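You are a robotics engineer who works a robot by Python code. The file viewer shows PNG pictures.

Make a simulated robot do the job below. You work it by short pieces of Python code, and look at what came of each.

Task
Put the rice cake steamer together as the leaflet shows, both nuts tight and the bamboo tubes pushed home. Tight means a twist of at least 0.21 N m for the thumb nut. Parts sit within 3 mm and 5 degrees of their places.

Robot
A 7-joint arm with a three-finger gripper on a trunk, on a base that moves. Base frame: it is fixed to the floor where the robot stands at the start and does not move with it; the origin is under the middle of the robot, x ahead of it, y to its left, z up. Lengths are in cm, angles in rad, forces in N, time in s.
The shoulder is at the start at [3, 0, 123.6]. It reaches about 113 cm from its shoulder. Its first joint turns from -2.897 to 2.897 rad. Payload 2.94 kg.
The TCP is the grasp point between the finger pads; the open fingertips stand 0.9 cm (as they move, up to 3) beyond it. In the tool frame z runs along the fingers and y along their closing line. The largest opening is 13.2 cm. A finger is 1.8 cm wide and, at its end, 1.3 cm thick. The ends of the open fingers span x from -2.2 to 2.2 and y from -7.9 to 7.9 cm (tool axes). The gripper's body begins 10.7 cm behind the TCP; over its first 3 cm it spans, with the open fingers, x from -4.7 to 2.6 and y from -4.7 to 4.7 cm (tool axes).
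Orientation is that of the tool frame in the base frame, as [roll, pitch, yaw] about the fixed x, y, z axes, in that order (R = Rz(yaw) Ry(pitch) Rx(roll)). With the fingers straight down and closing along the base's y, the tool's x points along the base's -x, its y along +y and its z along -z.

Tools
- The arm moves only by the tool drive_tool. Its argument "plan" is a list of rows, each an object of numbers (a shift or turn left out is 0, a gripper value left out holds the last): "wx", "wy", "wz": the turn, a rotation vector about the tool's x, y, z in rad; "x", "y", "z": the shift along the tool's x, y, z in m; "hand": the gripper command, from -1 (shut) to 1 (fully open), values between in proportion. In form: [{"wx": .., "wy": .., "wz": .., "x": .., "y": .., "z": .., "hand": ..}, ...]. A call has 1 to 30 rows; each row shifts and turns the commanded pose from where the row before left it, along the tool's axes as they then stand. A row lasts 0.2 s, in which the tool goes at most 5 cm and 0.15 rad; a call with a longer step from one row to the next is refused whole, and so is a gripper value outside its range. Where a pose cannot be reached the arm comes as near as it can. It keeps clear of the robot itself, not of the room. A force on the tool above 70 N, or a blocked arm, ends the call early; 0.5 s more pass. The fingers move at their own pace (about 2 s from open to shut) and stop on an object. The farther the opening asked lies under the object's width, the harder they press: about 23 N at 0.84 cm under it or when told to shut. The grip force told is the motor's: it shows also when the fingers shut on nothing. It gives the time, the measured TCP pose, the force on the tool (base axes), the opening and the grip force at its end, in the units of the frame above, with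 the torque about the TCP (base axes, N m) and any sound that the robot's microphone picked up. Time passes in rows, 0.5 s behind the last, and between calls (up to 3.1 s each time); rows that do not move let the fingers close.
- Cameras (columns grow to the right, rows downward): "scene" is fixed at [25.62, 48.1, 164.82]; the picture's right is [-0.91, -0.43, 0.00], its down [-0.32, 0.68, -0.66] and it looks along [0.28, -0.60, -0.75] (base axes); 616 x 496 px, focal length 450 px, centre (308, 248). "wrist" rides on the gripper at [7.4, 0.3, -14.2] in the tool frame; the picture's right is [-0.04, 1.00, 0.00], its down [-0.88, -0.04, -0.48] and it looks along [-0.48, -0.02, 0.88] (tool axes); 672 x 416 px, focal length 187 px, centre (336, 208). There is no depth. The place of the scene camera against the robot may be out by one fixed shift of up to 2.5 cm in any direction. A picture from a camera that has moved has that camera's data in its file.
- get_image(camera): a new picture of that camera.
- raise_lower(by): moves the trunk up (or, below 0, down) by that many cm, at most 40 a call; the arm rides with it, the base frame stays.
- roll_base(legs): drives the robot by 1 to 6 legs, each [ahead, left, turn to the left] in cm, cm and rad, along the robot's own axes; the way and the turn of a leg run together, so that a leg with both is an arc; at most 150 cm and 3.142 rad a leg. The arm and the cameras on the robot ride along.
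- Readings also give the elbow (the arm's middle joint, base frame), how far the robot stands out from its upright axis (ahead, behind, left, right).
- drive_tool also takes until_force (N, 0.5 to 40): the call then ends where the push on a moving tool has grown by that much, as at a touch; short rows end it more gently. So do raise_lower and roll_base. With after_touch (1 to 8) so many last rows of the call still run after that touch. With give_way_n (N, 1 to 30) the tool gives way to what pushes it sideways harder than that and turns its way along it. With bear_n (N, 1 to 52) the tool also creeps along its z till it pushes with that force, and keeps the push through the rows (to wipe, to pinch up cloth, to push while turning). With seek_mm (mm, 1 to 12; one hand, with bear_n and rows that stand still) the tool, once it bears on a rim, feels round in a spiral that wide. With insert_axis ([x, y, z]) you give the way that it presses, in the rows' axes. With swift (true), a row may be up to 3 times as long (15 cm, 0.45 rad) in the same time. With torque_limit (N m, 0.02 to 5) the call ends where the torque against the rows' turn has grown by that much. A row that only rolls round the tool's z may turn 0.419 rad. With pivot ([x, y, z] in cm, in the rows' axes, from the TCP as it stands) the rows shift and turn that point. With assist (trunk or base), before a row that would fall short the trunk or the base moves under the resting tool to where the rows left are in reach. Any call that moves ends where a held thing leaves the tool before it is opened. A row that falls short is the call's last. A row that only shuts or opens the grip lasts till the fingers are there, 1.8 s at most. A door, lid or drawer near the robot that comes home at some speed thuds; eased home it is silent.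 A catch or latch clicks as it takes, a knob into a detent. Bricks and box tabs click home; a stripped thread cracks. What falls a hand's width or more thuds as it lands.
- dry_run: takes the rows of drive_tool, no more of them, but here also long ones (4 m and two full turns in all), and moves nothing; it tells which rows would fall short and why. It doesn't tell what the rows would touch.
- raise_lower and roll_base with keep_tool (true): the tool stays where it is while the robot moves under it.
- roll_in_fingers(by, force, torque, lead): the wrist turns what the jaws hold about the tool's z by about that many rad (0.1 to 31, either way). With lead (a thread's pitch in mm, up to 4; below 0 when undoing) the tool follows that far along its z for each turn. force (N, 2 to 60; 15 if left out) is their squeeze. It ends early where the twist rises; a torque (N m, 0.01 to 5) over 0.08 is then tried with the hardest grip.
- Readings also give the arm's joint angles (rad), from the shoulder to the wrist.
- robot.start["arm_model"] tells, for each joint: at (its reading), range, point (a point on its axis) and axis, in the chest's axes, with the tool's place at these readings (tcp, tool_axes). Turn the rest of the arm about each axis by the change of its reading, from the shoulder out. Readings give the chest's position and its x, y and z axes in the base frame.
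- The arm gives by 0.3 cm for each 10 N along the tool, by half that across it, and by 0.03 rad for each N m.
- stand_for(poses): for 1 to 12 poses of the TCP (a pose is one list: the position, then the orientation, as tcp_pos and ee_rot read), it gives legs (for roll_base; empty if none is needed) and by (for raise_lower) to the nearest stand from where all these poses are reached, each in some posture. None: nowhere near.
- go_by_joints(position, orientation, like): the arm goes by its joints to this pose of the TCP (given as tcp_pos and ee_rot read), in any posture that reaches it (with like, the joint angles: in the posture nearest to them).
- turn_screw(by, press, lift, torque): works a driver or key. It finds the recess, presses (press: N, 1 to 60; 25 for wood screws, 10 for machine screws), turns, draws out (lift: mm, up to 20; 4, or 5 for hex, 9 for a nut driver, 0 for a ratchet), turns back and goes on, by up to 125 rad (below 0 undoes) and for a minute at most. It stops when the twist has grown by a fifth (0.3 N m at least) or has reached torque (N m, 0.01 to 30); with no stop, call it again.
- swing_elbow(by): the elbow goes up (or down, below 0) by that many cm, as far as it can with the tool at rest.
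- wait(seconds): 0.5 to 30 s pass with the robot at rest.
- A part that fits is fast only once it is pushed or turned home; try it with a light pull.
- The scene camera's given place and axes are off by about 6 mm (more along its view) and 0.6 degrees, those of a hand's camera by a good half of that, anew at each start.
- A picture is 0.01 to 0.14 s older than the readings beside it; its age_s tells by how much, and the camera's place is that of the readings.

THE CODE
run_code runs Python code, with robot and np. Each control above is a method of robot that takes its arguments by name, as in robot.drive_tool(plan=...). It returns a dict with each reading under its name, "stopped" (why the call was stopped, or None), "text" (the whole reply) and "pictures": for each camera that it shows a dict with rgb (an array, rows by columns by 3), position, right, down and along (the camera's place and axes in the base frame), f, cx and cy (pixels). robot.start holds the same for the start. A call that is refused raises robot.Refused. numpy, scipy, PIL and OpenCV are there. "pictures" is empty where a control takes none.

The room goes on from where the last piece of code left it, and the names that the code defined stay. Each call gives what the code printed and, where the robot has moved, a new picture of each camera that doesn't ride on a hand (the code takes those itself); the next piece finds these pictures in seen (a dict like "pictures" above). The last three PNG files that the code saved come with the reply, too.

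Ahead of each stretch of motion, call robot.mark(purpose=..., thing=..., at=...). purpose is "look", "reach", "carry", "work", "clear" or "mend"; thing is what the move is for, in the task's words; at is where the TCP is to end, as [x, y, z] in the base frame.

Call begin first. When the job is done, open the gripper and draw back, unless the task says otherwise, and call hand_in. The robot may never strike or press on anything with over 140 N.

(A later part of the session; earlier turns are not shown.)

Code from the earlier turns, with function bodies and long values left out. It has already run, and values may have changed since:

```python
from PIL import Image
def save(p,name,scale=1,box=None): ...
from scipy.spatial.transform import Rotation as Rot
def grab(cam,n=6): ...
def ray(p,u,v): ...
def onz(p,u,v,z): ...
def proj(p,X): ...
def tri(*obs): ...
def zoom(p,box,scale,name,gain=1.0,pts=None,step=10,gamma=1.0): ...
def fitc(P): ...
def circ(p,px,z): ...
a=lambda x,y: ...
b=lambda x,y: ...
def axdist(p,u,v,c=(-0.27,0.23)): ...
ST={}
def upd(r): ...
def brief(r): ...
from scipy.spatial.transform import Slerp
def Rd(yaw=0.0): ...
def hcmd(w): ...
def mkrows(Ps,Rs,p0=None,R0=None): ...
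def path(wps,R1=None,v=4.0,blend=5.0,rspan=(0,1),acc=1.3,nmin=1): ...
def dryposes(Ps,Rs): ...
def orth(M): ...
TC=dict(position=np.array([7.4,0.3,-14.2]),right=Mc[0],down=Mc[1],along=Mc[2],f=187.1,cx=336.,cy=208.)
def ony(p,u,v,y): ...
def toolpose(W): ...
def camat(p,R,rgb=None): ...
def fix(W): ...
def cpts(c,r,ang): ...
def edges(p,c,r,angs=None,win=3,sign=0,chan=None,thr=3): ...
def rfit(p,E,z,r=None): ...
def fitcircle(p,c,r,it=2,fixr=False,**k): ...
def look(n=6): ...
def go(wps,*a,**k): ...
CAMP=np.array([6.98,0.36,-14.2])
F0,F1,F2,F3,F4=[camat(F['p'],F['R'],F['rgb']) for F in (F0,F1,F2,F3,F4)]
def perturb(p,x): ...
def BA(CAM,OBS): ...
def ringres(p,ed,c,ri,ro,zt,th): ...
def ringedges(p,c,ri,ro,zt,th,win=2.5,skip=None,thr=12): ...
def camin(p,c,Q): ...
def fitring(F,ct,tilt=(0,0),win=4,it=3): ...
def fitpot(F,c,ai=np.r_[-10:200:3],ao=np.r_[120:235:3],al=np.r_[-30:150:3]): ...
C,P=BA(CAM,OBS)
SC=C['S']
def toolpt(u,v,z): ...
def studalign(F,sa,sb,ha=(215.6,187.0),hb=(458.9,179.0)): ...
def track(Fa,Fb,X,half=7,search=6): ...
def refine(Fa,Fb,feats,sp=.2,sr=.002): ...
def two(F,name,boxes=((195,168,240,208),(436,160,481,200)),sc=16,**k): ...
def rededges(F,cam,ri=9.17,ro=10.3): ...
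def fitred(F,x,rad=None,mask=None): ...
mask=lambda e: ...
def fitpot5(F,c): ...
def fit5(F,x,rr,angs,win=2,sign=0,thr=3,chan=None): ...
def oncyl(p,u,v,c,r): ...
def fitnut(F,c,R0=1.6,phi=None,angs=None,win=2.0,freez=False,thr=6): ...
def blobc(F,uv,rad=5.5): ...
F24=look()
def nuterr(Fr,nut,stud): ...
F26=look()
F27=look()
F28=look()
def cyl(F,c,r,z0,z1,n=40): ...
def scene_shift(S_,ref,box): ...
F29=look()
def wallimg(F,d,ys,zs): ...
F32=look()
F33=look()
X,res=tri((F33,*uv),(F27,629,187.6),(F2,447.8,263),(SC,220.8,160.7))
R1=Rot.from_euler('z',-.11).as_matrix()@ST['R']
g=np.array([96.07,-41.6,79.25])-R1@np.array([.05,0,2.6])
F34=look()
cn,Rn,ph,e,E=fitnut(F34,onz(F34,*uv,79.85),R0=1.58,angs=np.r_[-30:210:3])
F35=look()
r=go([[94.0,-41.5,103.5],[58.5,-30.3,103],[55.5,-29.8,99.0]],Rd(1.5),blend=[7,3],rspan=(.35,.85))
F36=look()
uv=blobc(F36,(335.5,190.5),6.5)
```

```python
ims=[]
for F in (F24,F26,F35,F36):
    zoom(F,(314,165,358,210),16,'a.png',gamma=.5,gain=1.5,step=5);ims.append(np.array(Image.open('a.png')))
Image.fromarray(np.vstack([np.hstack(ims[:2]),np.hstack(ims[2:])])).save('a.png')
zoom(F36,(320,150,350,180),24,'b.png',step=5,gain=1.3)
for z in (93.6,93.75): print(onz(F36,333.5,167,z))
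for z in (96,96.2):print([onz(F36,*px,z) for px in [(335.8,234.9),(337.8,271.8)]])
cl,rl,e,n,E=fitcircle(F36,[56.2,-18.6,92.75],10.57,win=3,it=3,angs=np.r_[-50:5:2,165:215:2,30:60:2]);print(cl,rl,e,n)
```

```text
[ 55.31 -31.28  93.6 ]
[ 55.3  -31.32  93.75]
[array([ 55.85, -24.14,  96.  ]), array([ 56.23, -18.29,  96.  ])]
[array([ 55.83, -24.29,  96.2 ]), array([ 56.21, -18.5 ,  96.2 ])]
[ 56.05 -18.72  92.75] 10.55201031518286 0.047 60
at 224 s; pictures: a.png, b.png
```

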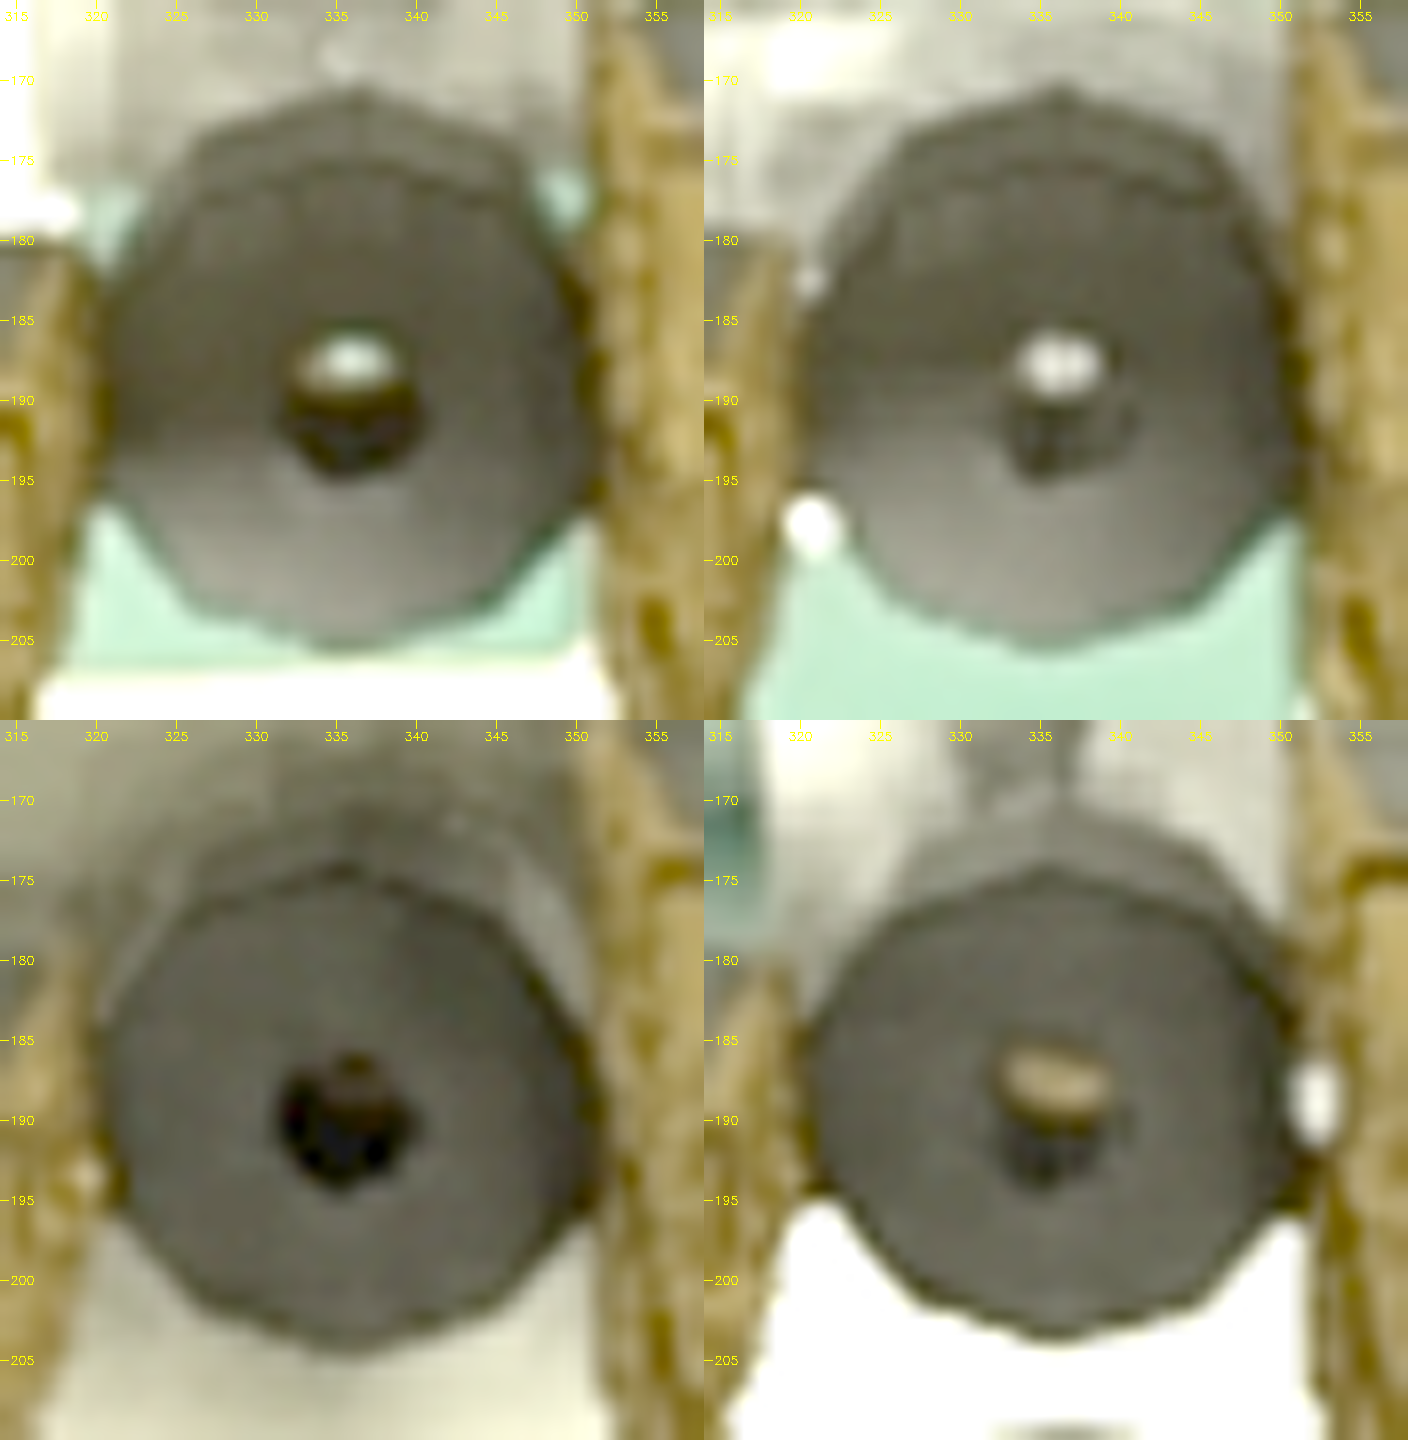

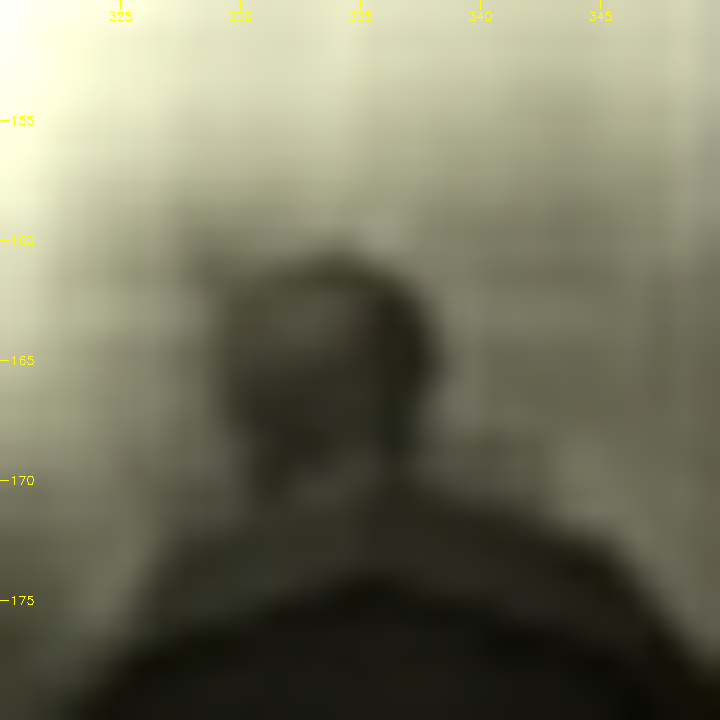

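```python
STUD_B=np.array([55.3,-31.27,93.7]); AX=np.array([0,.055,1.]);AX/=np.linalg.norm(AX)
NB_top=toolpt(335.5,190.1,2.18);NB=NB_top+1.85*AX;print(NB_top,NB)
R1=Rd(1.505)@Rot.from_rotvec([.055,0,0]).as_matrix()
g=STUD_B+[0,0,.35]-R1@NB;print(g)
r=go([g+[0,0,.5],g],R1,v=1.0,acc=.6,blend=.4,rspan=(0,.8))
F37=look()
FE36=[(335.8,234.9,96.28),(337.8,271.8,96.28),(317,149.5,92.7),(350,147.5,92.7),(333.5,119.5,78.1),(262,135.5,82.4),(407,128.5,82.4),(241,194,79.0),(228,265,80.5)]
F37r=refine(F36,F37,FE36)
def nuterr2(Fr,nb,stud):
    d=stud-(Fr['p']+Fr['R']@nb);print('stud - nut bottom',d,'tcp',Fr['p'],'axis',np.round(Fr['R']@AX,3).tolist());return d
d=nuterr2(F37r,NB,STUD_B)
zoom(F37,(295,145,380,225),12,'a.png',gamma=.7,step=5)
```

```text
[0.06 0.   2.18] [0.06 0.1  4.03]
[ 55.19 -31.2   98.08]
t 225.2 tcp [55.3, -31.28, 98.0] rot [-3.084, 0.001, -1.637] F [0.0, -0.2, 0.4] M [0.01, -0.03, -0.01] w 3.09 gf 22.6 stop None
cam tcp [ 55.37 -31.24  97.98] read [55.3, -31.28, 98.0] cmd [ 55.19 -31.2   98.08] tilt/yaw [-0.0442, -0.0429, 1.5062]
refine [ 0.04  0.1  -0.04] [-0.0016, 0.0019, -0.0016] res px [-0.0, -0.0, 0.1, -0.1, -0.2, 0.1, 0.1, 0.2, -0.1, 0.1, 0.1, -0.7] [np.float32(0.08), np.float32(0.87), np.float32(0.33), np.float32(0.5), np.float32(0.09), np.float32(0.02), np.float32(0.07), np.float32(0.01), np.float32(0.01)]
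stud - nut bottom [-0.21 -0.05 -0.21] tcp [ 55.4  -31.14  97.94] axis [-0.001, -0.001, -1.0]
at 225 s; pictures: scene, a.png
```

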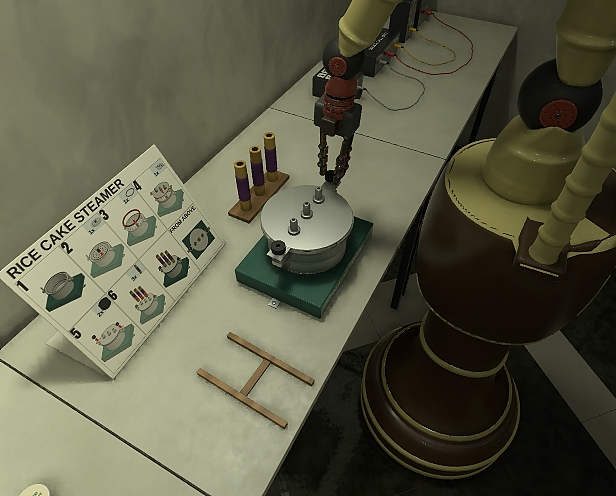

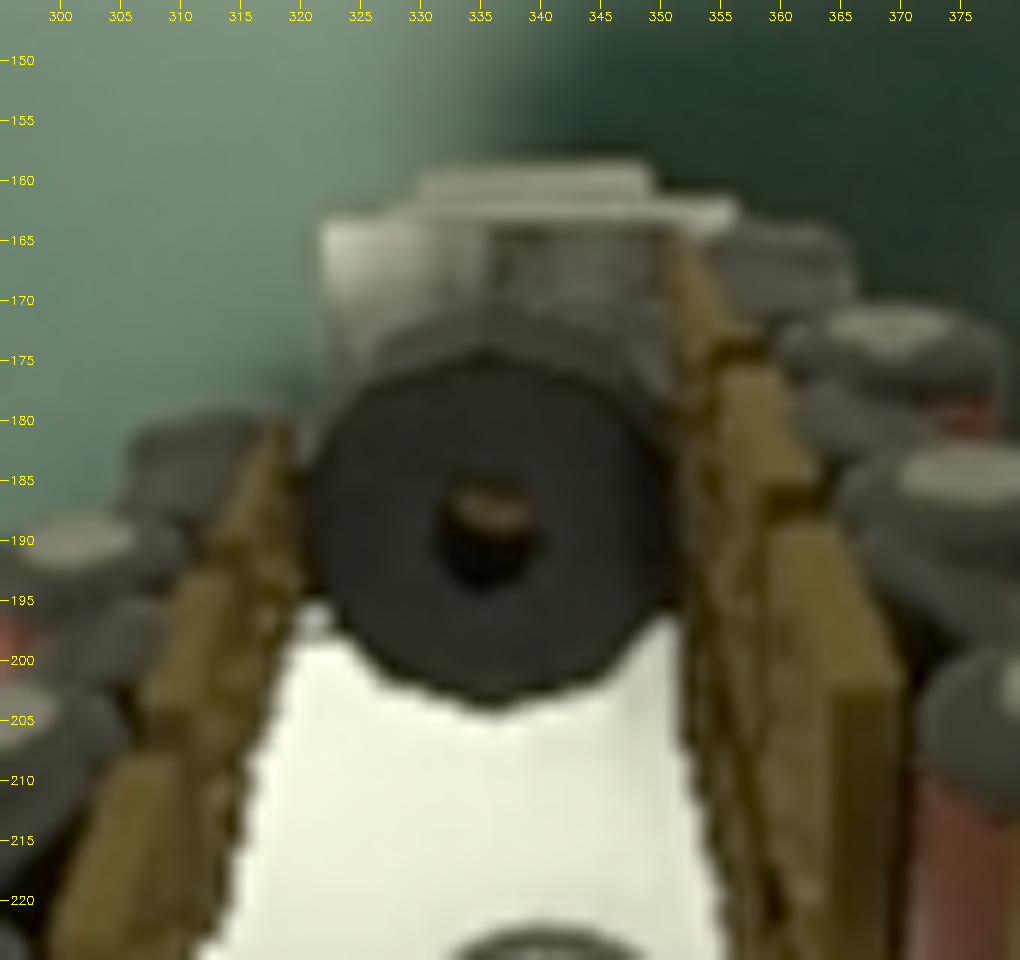

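```python
p0=ST['p'].copy();Ps=[p0+[-.2,-.04,0]];ST['cmd']=Ps[-1]
r=upd(robot.drive_tool(plan=mkrows(Ps,[ST['R']])));brief(r)
F38=look();F38r=refine(F36,F38,FE36);d=nuterr2(F38r,NB,STUD_B)
if np.linalg.norm(d[:2])<.13:
    p0=ST['p'].copy();Ps=[p0+[d[0]*.7,d[1]*.7,-z] for z in np.arange(.06,1.1,.12)];ST['cmd']=Ps[-1]
    r=upd(robot.drive_tool(plan=mkrows(Ps,[ST['R']]*len(Ps)),until_force=4));brief(r)
    F38=look();F38r=refine(F36,F38,FE36);d=nuterr2(F38r,NB,STUD_B)
zoom(F38,(295,145,380,225),12,'a.png',gamma=.7,step=5)
```

```text
t 225.7 tcp [55.09, -31.29, 98.12] rot [-3.083, 0.003, -1.637] F [0.0, 0.0, 0.2] M [-0.04, 0.01, -0.02] w 3.09 gf 23.0 stop None
cam tcp [ 55.24 -31.31  98.1 ] read [55.09, -31.29, 98.12] cmd [ 55.17 -31.28  97.98] tilt/yaw [-0.0445, -0.0434, 1.5056]
refine [-0.01  0.12 -0.11] [-0.0013, 0.0009, -0.001] res px [0.0, -0.1, 0.0, -0.1, -0.1, 0.1, 0.1, 0.3, -0.2, 0.1, 0.1, -0.5] [np.float32(0.09), np.float32(0.76), np.float32(0.22), np.float32(0.48), np.float32(0.07), np.float32(0.01), np.float32(0.09), np.float32(0.01), np.float32(0.03)]
stud - nut bottom [-0.04 -0.01 -0.27] tcp [ 55.23 -31.19  97.99] axis [0.001, -0.0, -1.0]
t 227.7 tcp [55.29, -31.36, 97.32] rot [-3.081, 0.002, -1.635] F [3.2, -0.4, -2.0] M [-0.06, -0.08, 0.02] w 3.05 gf 23.3 stop stopped in row 7: the force on the tool changed by as much as was asked; the commanded pose now lies on the row's line, as far along as the tool got
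cam tcp [ 55.35 -31.3   97.45] read [55.29, -31.36, 97.32] cmd [ 55.21 -31.32  97.08] tilt/yaw [-0.0481, -0.0468, 1.5056]
refine [-0.06  0.13 -0.12] [-0.0041, 0.0023, -0.0005] res px [0.0, 0.0, 0.1, -0.1, -0.1, 0.0, 0.0, 0.2, -0.2, 0.1, 0.3, -0.9] [np.float32(0.19), np.float32(1.28), np.float32(0.14), np.float32(0.29), np.float32(0.14), np.float32(0.02), np.float32(0.07), np.float32(0.01), np.float32(0.02)]
stud - nut bottom [-0.12 -0.01  0.39] tcp [ 55.29 -31.17  97.33] axis [0.004, -0.003, -1.0]
at 228 s; pictures: scene, a.png
```

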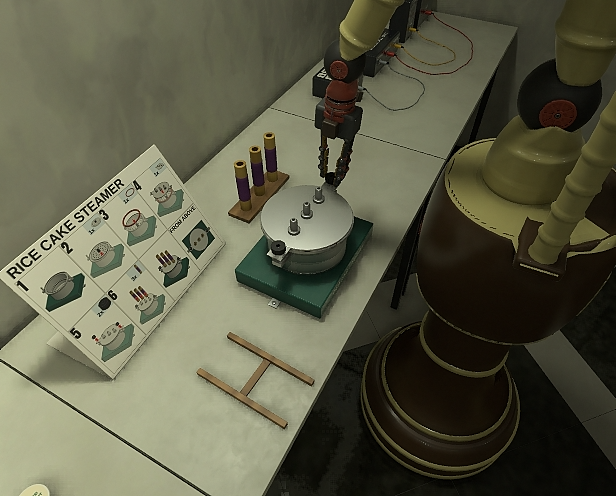

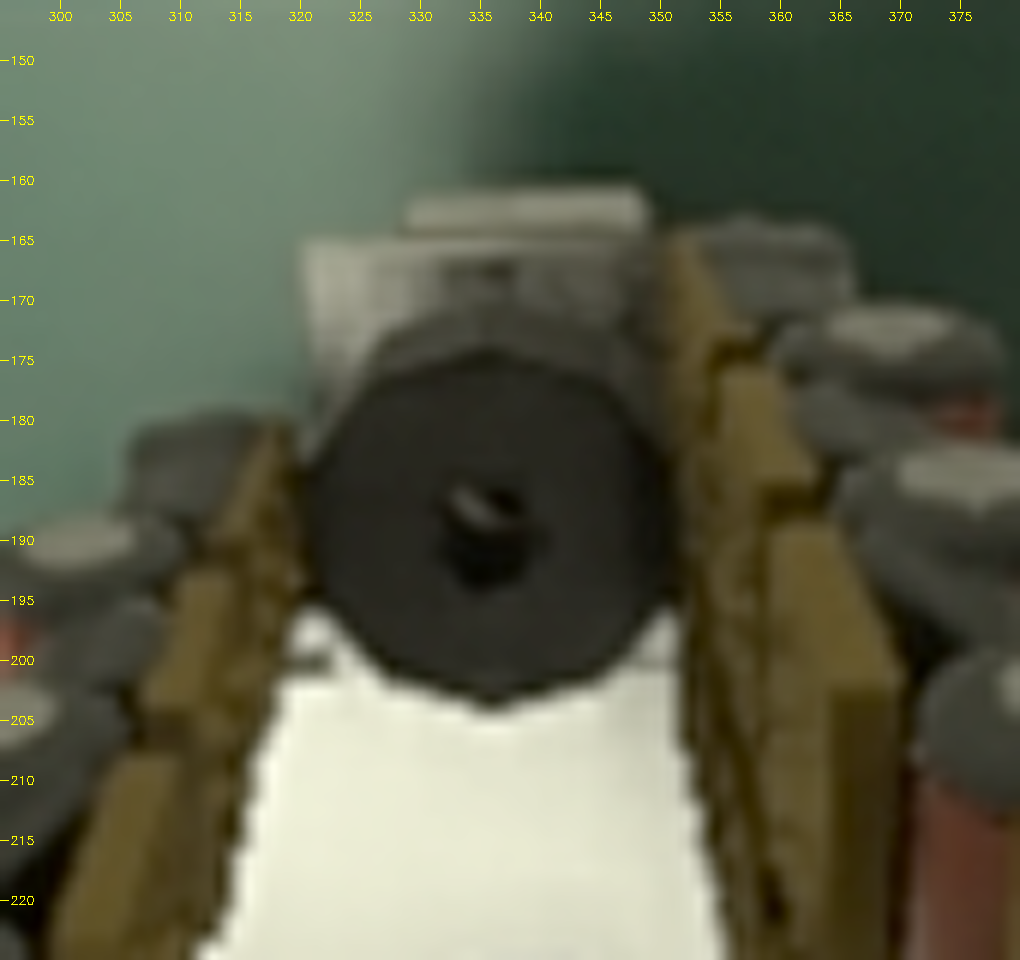

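```python
robot.mark(purpose='work',thing='thumb nut',at=[55.35,-31.3,96.7])
ax=ST['R'].T@np.array([0,0,-1.]);print(ax)
rows=[dict(wx=float(w*ax[0]),wy=float(w*ax[1]),wz=float(w*ax[2])) for w in [.08]+[.145]*15+[.08]]
r=upd(robot.drive_tool(plan=rows,bear_n=4,torque_limit=0.15,pivot=[.06,.05,3.1]));print(r['text'])
F39=look();print(F39['R'][:,2])
zoom(F39,(295,145,380,225),12,'a.png',gamma=.7,step=5)
```

```text
[0.   0.06 1.  ]
clock: 231.6
tcp_pos: [55.56, -31.35, 97.32]
ee_rot: [-3.081, -0.005, 2.307]
contact_force: [2.1, 1.0, 3.5]
wrist_torque: [0.05, -0.04, 0.04]
grip_width: 3.05
gripper_force: 23.1
joint angles: [-0.089, -0.002, 0.805, 1.859, -0.066, 0.529, 0.983]
elbow: [33.8, -32.46, 158.82]
joints allow a turn about the tool's z of: [1.92, -4.014]
trunk travel left (down, up): [-30.5, 23.5]
robot x, y, heading: [11.7, -34.24, -0.0]
stands out: [50.7, 28.5, 27.5, 27.0]
chest position: [12.11, -34.08, 124.03]
chest axes: [[1.0, 0.0013, -0.0034], [-0.0013, 1.0, -0.0011], [0.0034, 0.0011, 1.0]]
cam tcp [ 55.53 -31.24  97.3 ] read [55.56, -31.35, 97.32] cmd [ 55.21 -31.32  97.08] tilt/yaw [-0.0559, 0.0276, -0.8352]
[-0.05 -0.04 -1.  ]
at 232 s; pictures: scene, a.png
```

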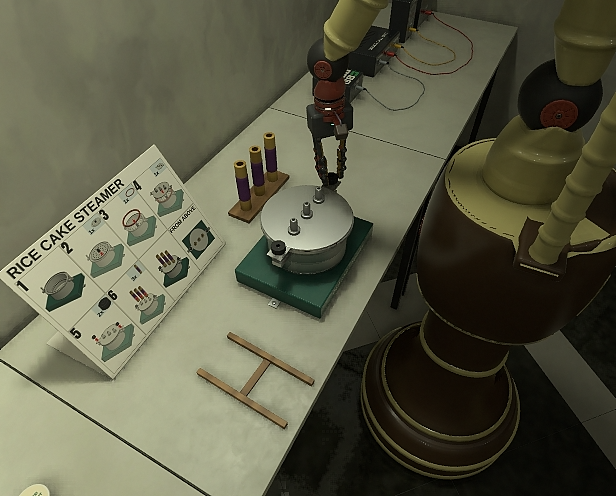

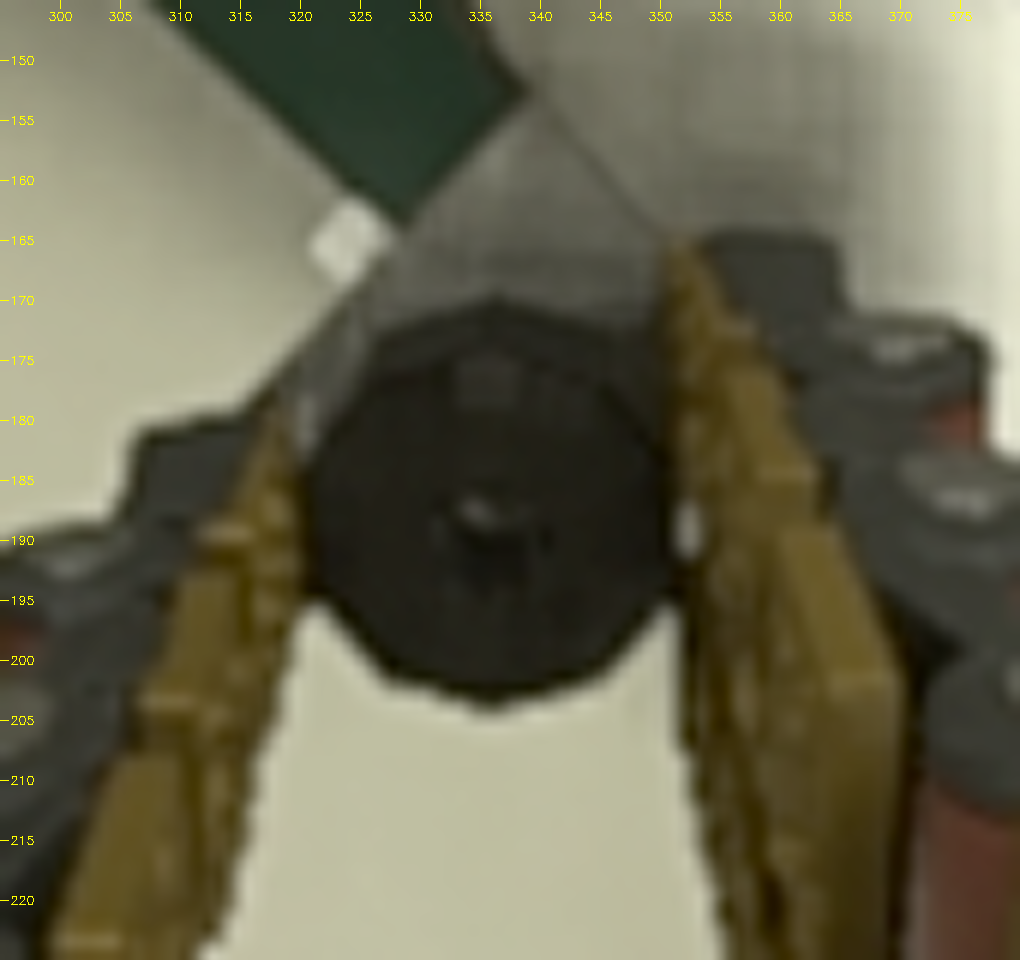

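```python
top=ST['p']+ST['R']@toolpt(335.6,190.0,2.2)
R1=Rd(-.835); g=top-R1@np.array([.05,0,2.1])+[.03,.015,0];print(top,g)
rows=[dict(hand=hcmd(4.3))]+mkrows([(ST['p']+g)/2,g],[Slerp([0,1],Rot.from_matrix([ST['R'],R1]))(.5).as_matrix(),R1]);ST['cmd']=g
r=upd(robot.drive_tool(plan=rows));brief(r)
F40=look()
def nutpos(F,z=94.95,angs=None):
    c0=onz(F,335.7,191,z)
    cn,Rn,ph,e,E=fitnut(F,c0,R0=1.585,angs=angs,win=3.5)
    cn,Rn,ph,e,E=fitnut(F,cn,R0=Rn,angs=angs,win=1.5)
    ct=F['R'].T@(cn-F['p']); k=1.585/Rn; ct2=CAMP+(ct-CAMP)*k
    print('nut',cn,round(Rn,3),round(ph,3),e,'tool',ct,'by size',ct2,'px',proj(F,cn));return ct,E
def farside(F):
    an=np.degrees(np.arctan2(-F['R'][1,0],-F['R'][0,0]));return an+np.r_[-115:115:3]
for F,z in ((F28,94.7),(F29,94.65),(F32,94.62)): nutpos(F,z,farside(F))
ct,E=nutpos(F40,95.1,farside(F40))
zoom(F40,(295,145,380,225),12,'a.png',gamma=.7,step=5,pts=E)
```

```text
[ 55.39 -31.27  95.1 ] [ 55.46 -31.29  97.2 ]
t 233.3 tcp [55.39, -31.34, 97.25] rot [-3.137, 0.0, 2.309] F [-0.1, 0.0, -0.1] M [0.03, -0.01, -0.02] w 4.36 gf 0.0 stop None
cam tcp [ 55.49 -31.37  97.32] read [55.39, -31.34, 97.25] cmd [ 55.46 -31.29  97.2 ] tilt/yaw [-0.0033, 0.0014, -0.8323]
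nut [57.04 -6.14 94.7 ] 1.58 0.048 0.012 tool [0.04 0.03 2.03] by size [0.02 0.03 2.08] px [335.77 190.96]
nut [56.94 -6.11 94.65] 1.577 0.166 0.016 tool [0.06 0.01 2.01] by size [0.03 0.01 2.09] px [335.63 190.86]
nut [56.87 -6.23 94.62] 1.585 0.015 0.016 tool [-0.28 -0.06  1.93] by size [-0.28 -0.06  1.93] px [335.03 194.51]
nut [ 55.5  -31.27  95.1 ] 1.578 0.1 0.008 tool [0.07 0.07 2.22] by size [0.04 0.07 2.29] px [336.24 189.86]
at 233 s; pictures: scene, a.png
```

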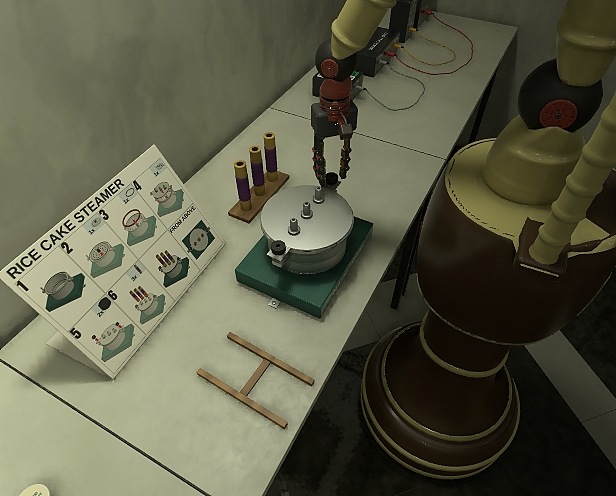

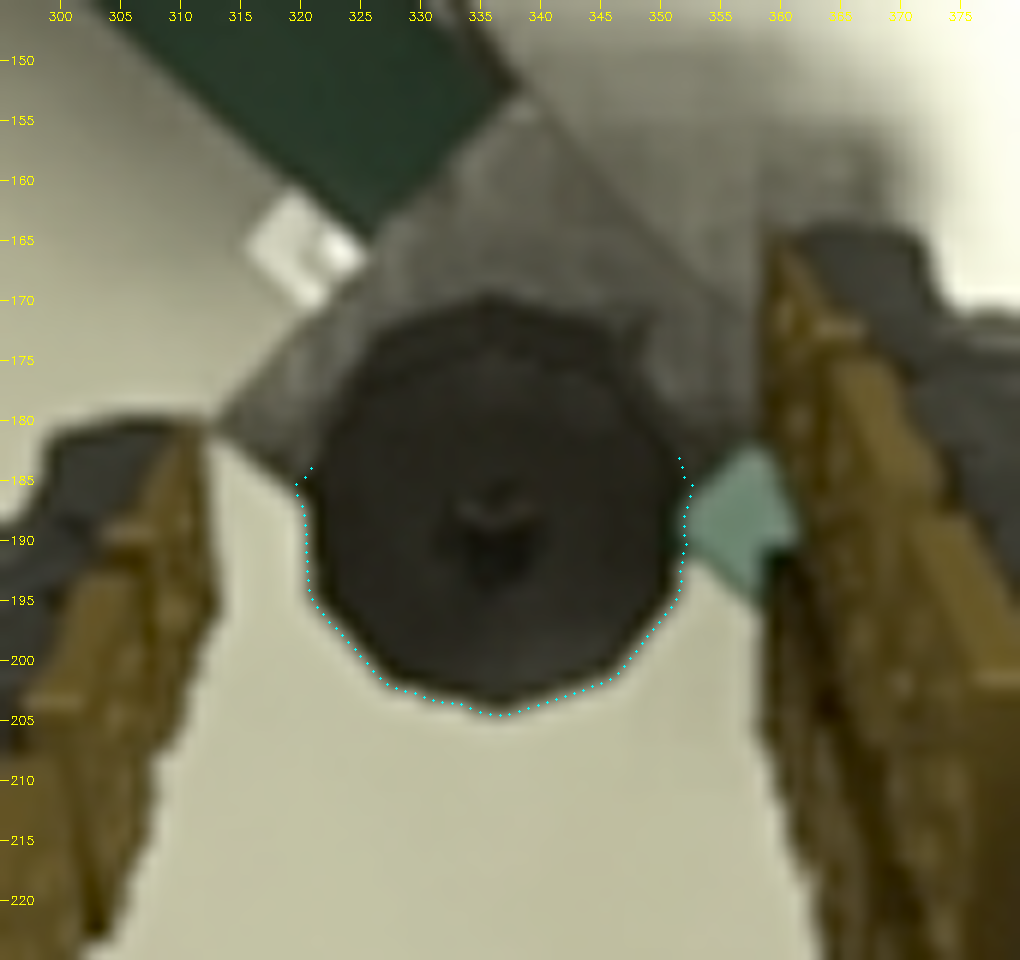

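```python
r=upd(robot.drive_tool(plan=[dict(y=0.0004,z=0.004)]));brief(r)
r=upd(robot.roll_in_fingers(by=28,force=15,torque=0.06,lead=1.25));print(r['text'])
F41=look();ct,E=nutpos(F41,94.62,farside(F41))
S41=grab('scene',4)
zoom(F41,(295,145,380,225),12,'a.png',gamma=.7,step=5,pts=E)
zoom(S41,(240,155,370,285),8,'b.png')
```

```text
t 234.1 tcp [55.29, -31.35, 96.73] rot [-3.136, 0.001, 2.309] F [-0.3, 0.2, 0.6] M [0.01, 0.03, 0.0] w 4.36 gf 0.1 stop None
clock: 297.6
tcp_pos: [55.25, -31.25, 96.22]
ee_rot: [-3.137, 0.004, 0.564]
contact_force: [-0.1, -0.1, 0.1]
mean force: [0.49, -0.16, -0.51]
wrist_torque: [0.01, -0.02, 0.02]
grip_width: 4.54
gripper_force: 0.2
joint angles: [-0.066, 0.042, 0.745, 1.936, 0.003, 0.422, 2.642]
elbow: [34.12, -32.83, 159.44]
trunk travel left (down, up): [-30.5, 23.5]
robot x, y, heading: [11.7, -34.24, -0.0]
stands out: [52.4, 28.5, 27.5, 27.0]
chest position: [12.13, -34.09, 124.03]
chest axes: [[1.0, 0.0012, -0.0036], [-0.0012, 1.0, -0.0011], [0.0036, 0.0011, 1.0]]
fingers rolled: 17.453
strokes: 7
cam tcp [ 55.27 -31.29  96.21] read [55.25, -31.25, 96.22] cmd [ 55.46 -31.29  97.2 ] tilt/yaw [-0.008, 0.0015, -2.5783]
nut [ 55.35 -31.33  94.62] 1.588 0.216 0.009 tool [0.05 0.08 1.59] by size [0.07 0.08 1.56] px [336.35 192.68]
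at 298 s; pictures: scene, a.png, b.png
```

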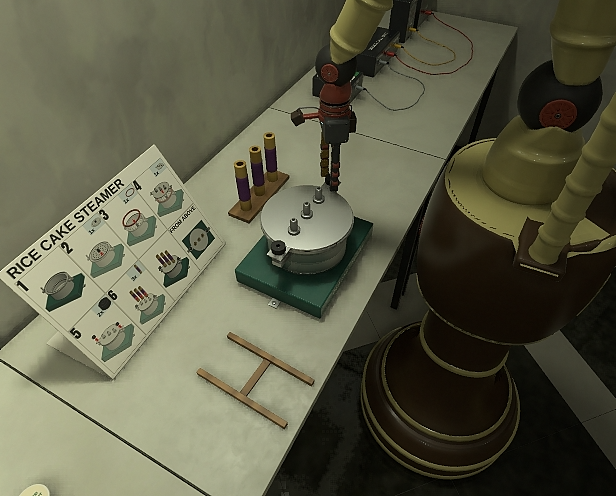

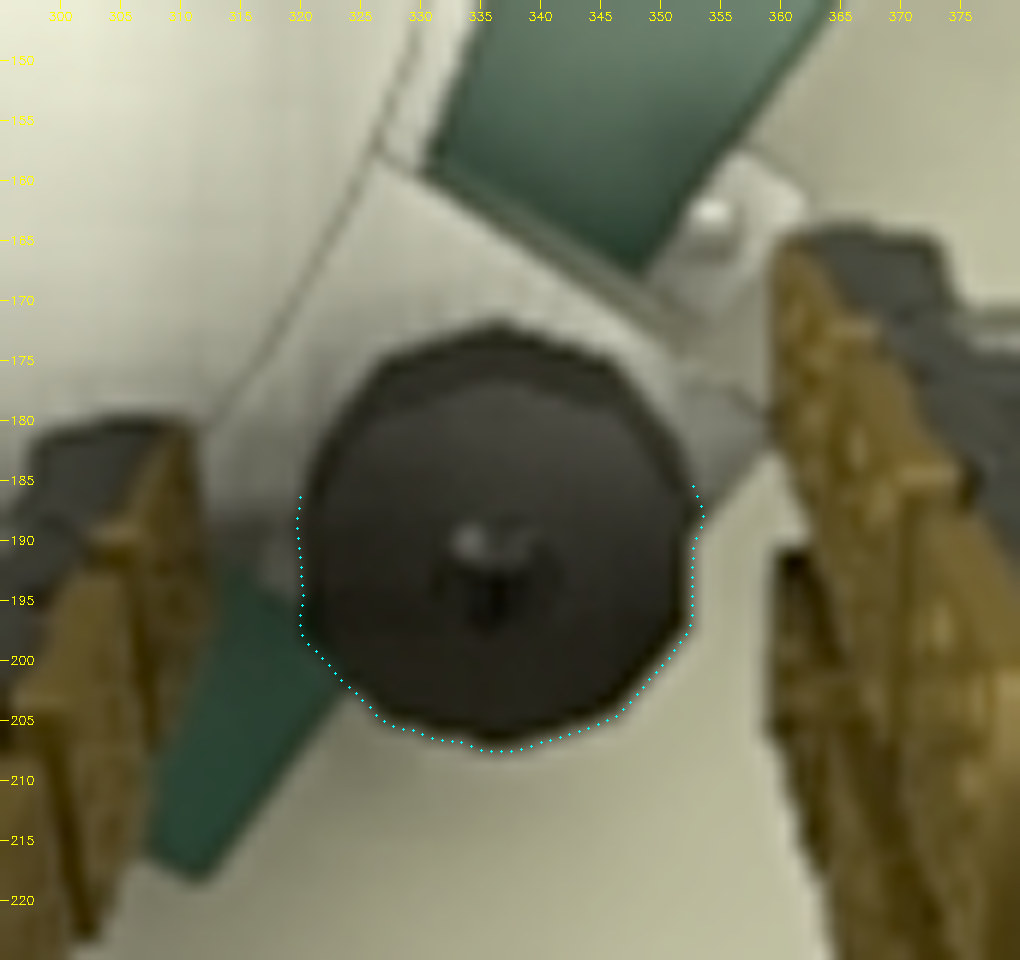

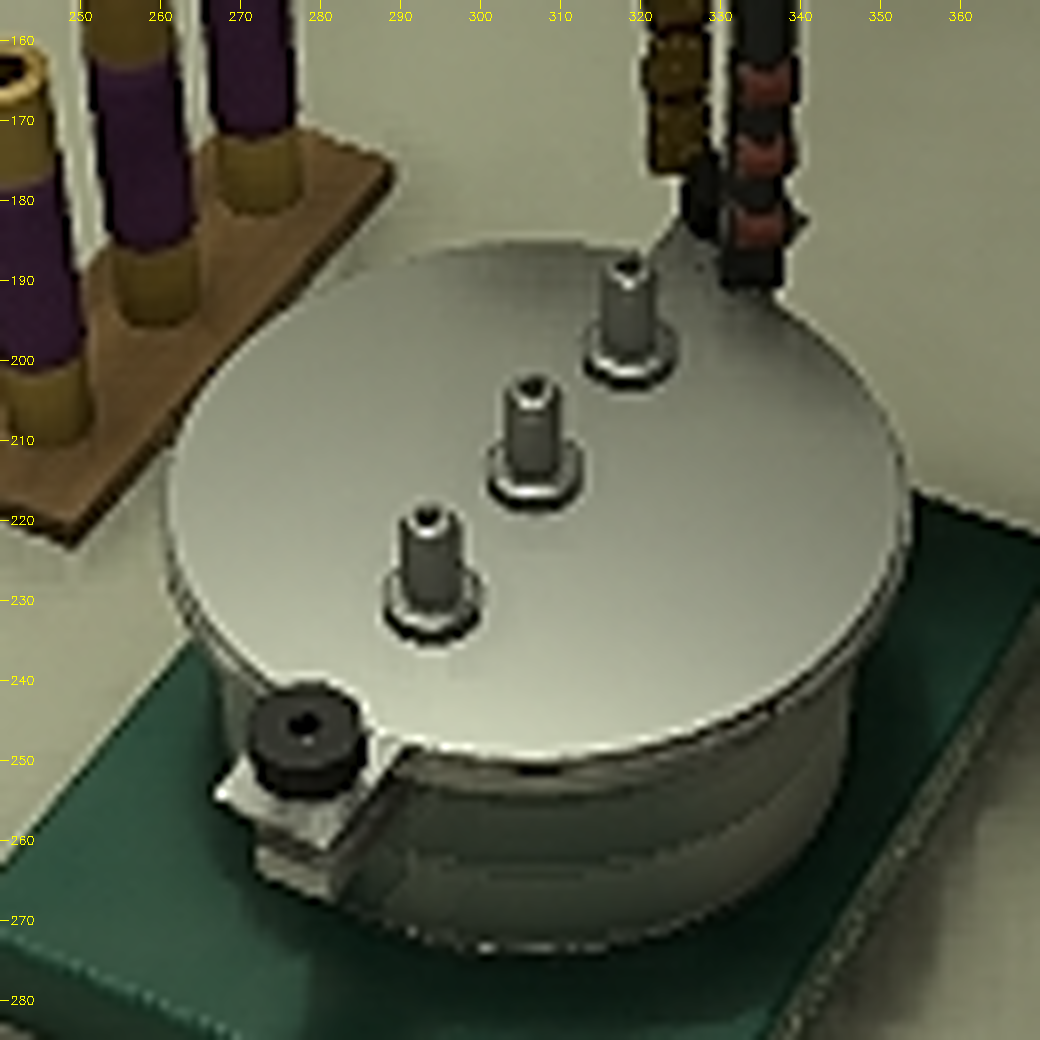

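```python
r=upd(robot.drive_tool(plan=[dict(y=0.0004,z=-0.0025)]));brief(r)
r=upd(robot.roll_in_fingers(by=14,force=15,torque=0.32,lead=1.25));print(r['text'])
F42=look();ct,E=nutpos(F42,94.55,farside(F42))
S42=grab('scene',4)
print(scene_shift(S42,S41,(300,201,313,220)),scene_shift(S42,S41,(287,217,301,236)),scene_shift(S42,S41,(265,240,290,262)))
zoom(F42,(295,145,380,225),12,'a.png',gamma=.7,step=5,pts=E)
zoom(S42,(240,155,370,285),8,'b.png')
```

```text
t 298.1 tcp [55.34, -31.29, 96.38] rot [-3.137, 0.003, 0.564] F [-1.0, 0.3, -0.5] M [-0.01, 0.0, -0.01] w 4.54 gf 0.1 stop None
clock: 332.6
tcp_pos: [55.32, -31.26, 96.37]
ee_rot: [-3.131, 0.009, 1.078]
contact_force: [0.2, 0.8, -0.5]
mean force: [-0.27, -0.61, 0.56]
wrist_torque: [0.03, 0.02, 0.01]
grip_width: 4.54
gripper_force: 0.0
joint angles: [-0.07, 0.052, 0.728, 1.939, -0.005, 0.433, 2.138]
elbow: [34.69, -32.73, 159.73]
trunk travel left (down, up): [-30.5, 23.5]
robot x, y, heading: [11.7, -34.24, -0.0]
stands out: [49.7, 28.5, 27.5, 27.0]
chest position: [12.14, -34.08, 124.03]
chest axes: [[1.0, 0.0012, -0.0036], [-0.0012, 1.0, -0.0011], [0.0036, 0.0011, 1.0]]
fingers rolled: 5.585
strokes: 4
stopped: it turns too hard, or the strokes slip, at about 0.27 N m
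cam tcp [ 55.45 -31.35  96.37] read [55.32, -31.26, 96.37] cmd [ 55.46 -31.29  97.2 ] tilt/yaw [-0.0167, 0.0038, -2.0625]
nut [ 55.51 -31.36  94.55] 1.591 0.08 0.009 tool [0.04 0.07 1.82] by size [0.07 0.07 1.76] px [336.25 191.78]
[0.04 0.06] [0.02 0.06] [0.02 0.02]
at 333 s; pictures: scene, a.png, b.png
```

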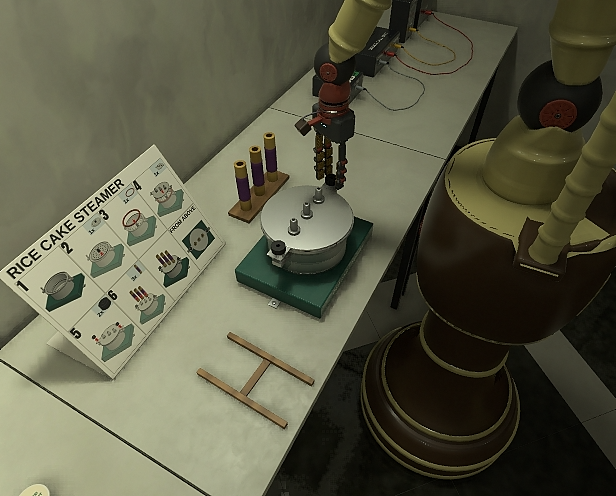

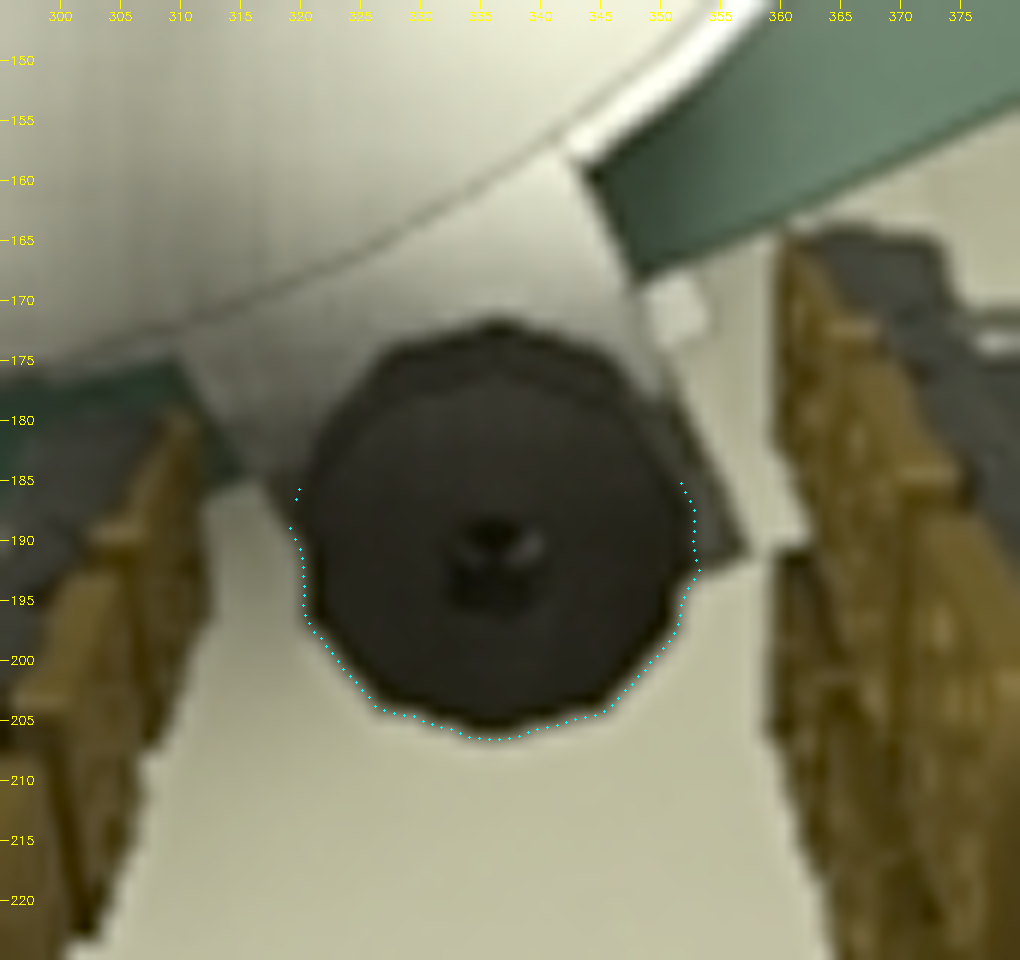

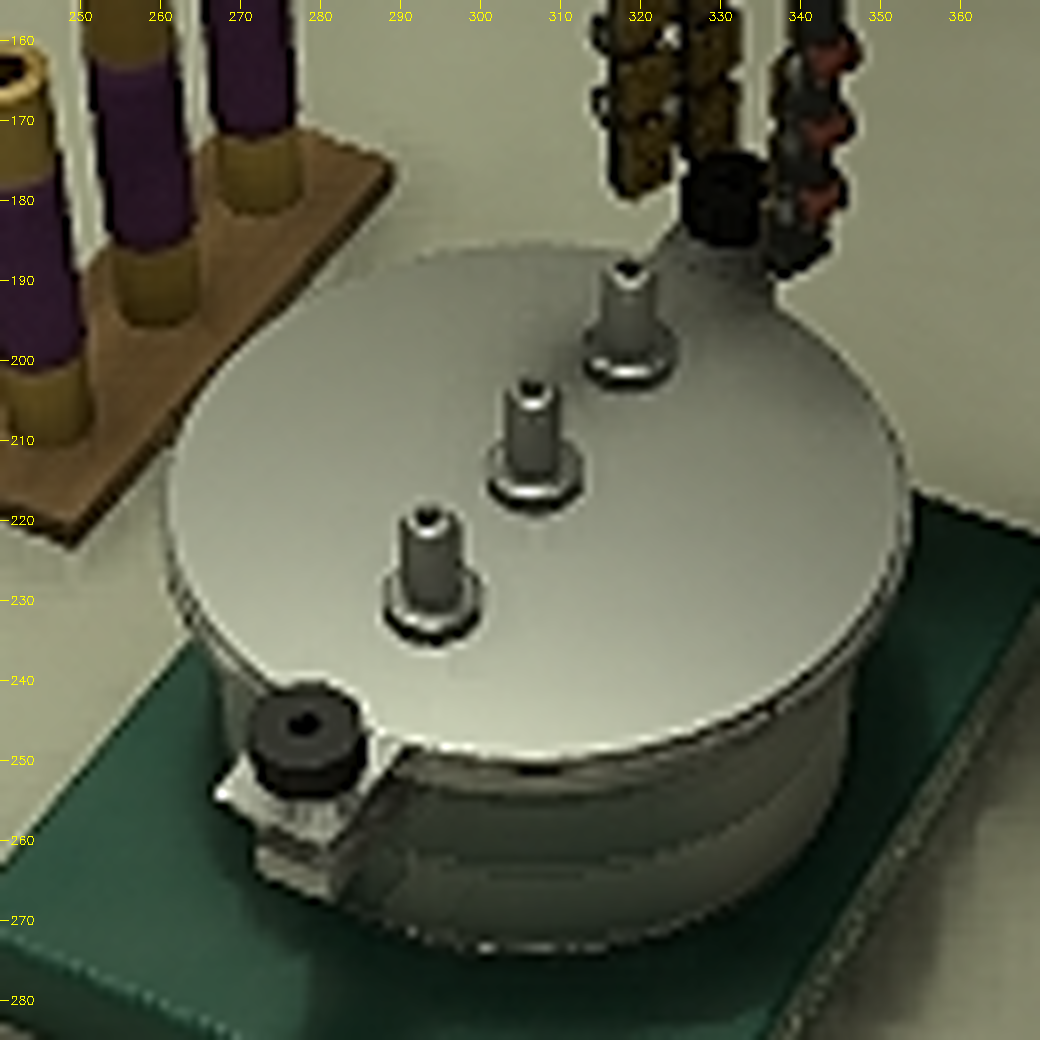

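```python
rows=mkrows([ST['p']+ST['R']@np.array([0,.04,0.1])],[Rd(-2.0625)])+[dict(hand=-1.0),dict(),dict()]
r=upd(robot.drive_tool(plan=rows));brief(r)
r=upd(robot.drive_tool(plan=[dict(wz=.035,z=.035*.00125/6.283) for i in range(18)],torque_limit=0.33));print(r['text'])
F43=look();ct,E=nutpos(F43,94.55,farside(F43)[25:-25])
zoom(F43,(295,145,380,225),12,'a.png',gamma=.7,step=5,pts=E)
```

```text
t 334.1 tcp [55.34, -31.25, 96.18] rot [-3.141, -0.003, 1.081] F [0.4, 1.6, 0.8] M [0.02, 0.01, 0.05] w 3.04 gf 22.4 stop None
clock: 338.5
tcp_pos: [55.37, -31.21, 96.26]
ee_rot: [-3.139, -0.006, 0.452]
contact_force: [3.3, 1.2, 0.6]
wrist_torque: [0.05, -0.08, 0.26]
grip_width: 2.99
gripper_force: 23.0
joint angles: [-0.066, 0.044, 0.731, 1.95, 0.012, 0.405, 2.745]
elbow: [34.63, -33.05, 159.7]
joints allow a turn about the tool's z of: [0.175, -5.76]
trunk travel left (down, up): [-30.5, 23.5]
robot x, y, heading: [11.7, -34.24, -0.0]
stands out: [52.7, 28.5, 27.5, 27.0]
chest position: [12.21, -34.19, 124.0]
chest axes: [[1.0, 0.0012, -0.0043], [-0.0012, 1.0, -0.0013], [0.0043, 0.0013, 1.0]]
cam tcp [ 55.51 -31.2   96.29] read [55.37, -31.21, 96.26] cmd [ 55.46 -31.29  97.2 ] tilt/yaw [0.0085, 0.0036, -2.6899]
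nut [ 55.47 -31.26  94.55] 1.641 0.295 0.007 tool [-0.07  0.03  1.74] by size [0.17 0.04 1.2 ] px [335.89 193.27]
at 339 s; pictures: scene, a.png
```

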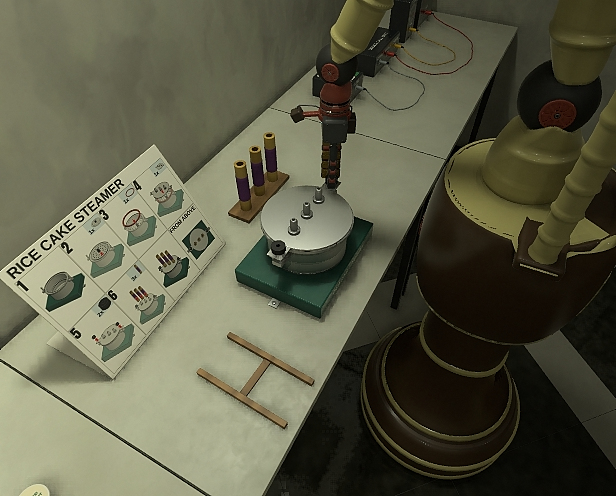

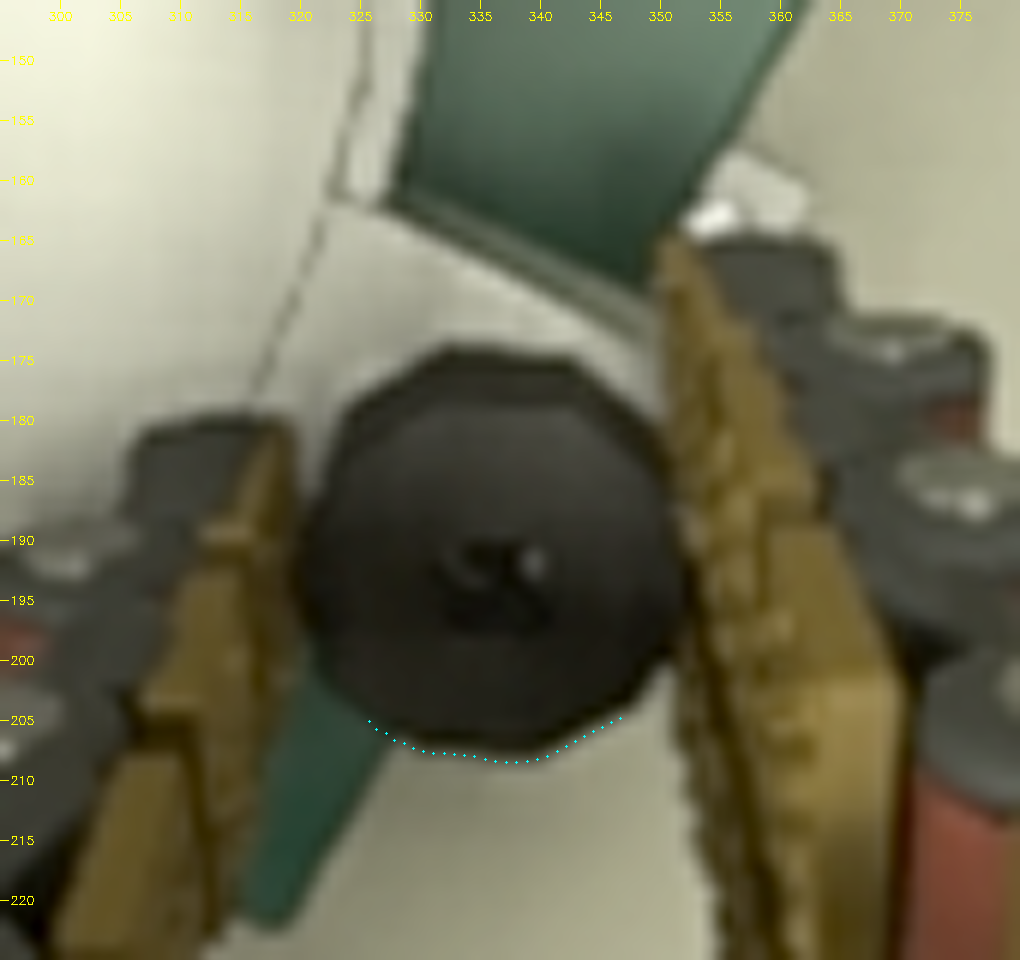

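```python
for i in range(3):
    r=upd(robot.wait(seconds=0.5));print(r['wrist_torque'],r['contact_force'],r.get('mean force'),r['ee_rot'])
S43=grab('scene',4);print(scene_shift(S43,S41,(300,201,313,220)),scene_shift(S43,S41,(265,240,290,262)))
```

```text
[0.1, -0.07, 0.12] [3.3, 0.1, -0.2] [3.04, 1.11, -0.43] [-3.139, -0.009, 0.448]
[0.08, -0.06, 0.12] [3.1, 0.7, -0.3] [3.25, 0.37, -0.23] [-3.139, -0.009, 0.446]
[0.09, -0.02, 0.09] [3.2, 0.2, 0.5] [3.24, 0.63, 0.13] [-3.139, -0.009, 0.446]
[0.04 0.06] [0.01 0.01]
at 340 s; pictures: scene
```

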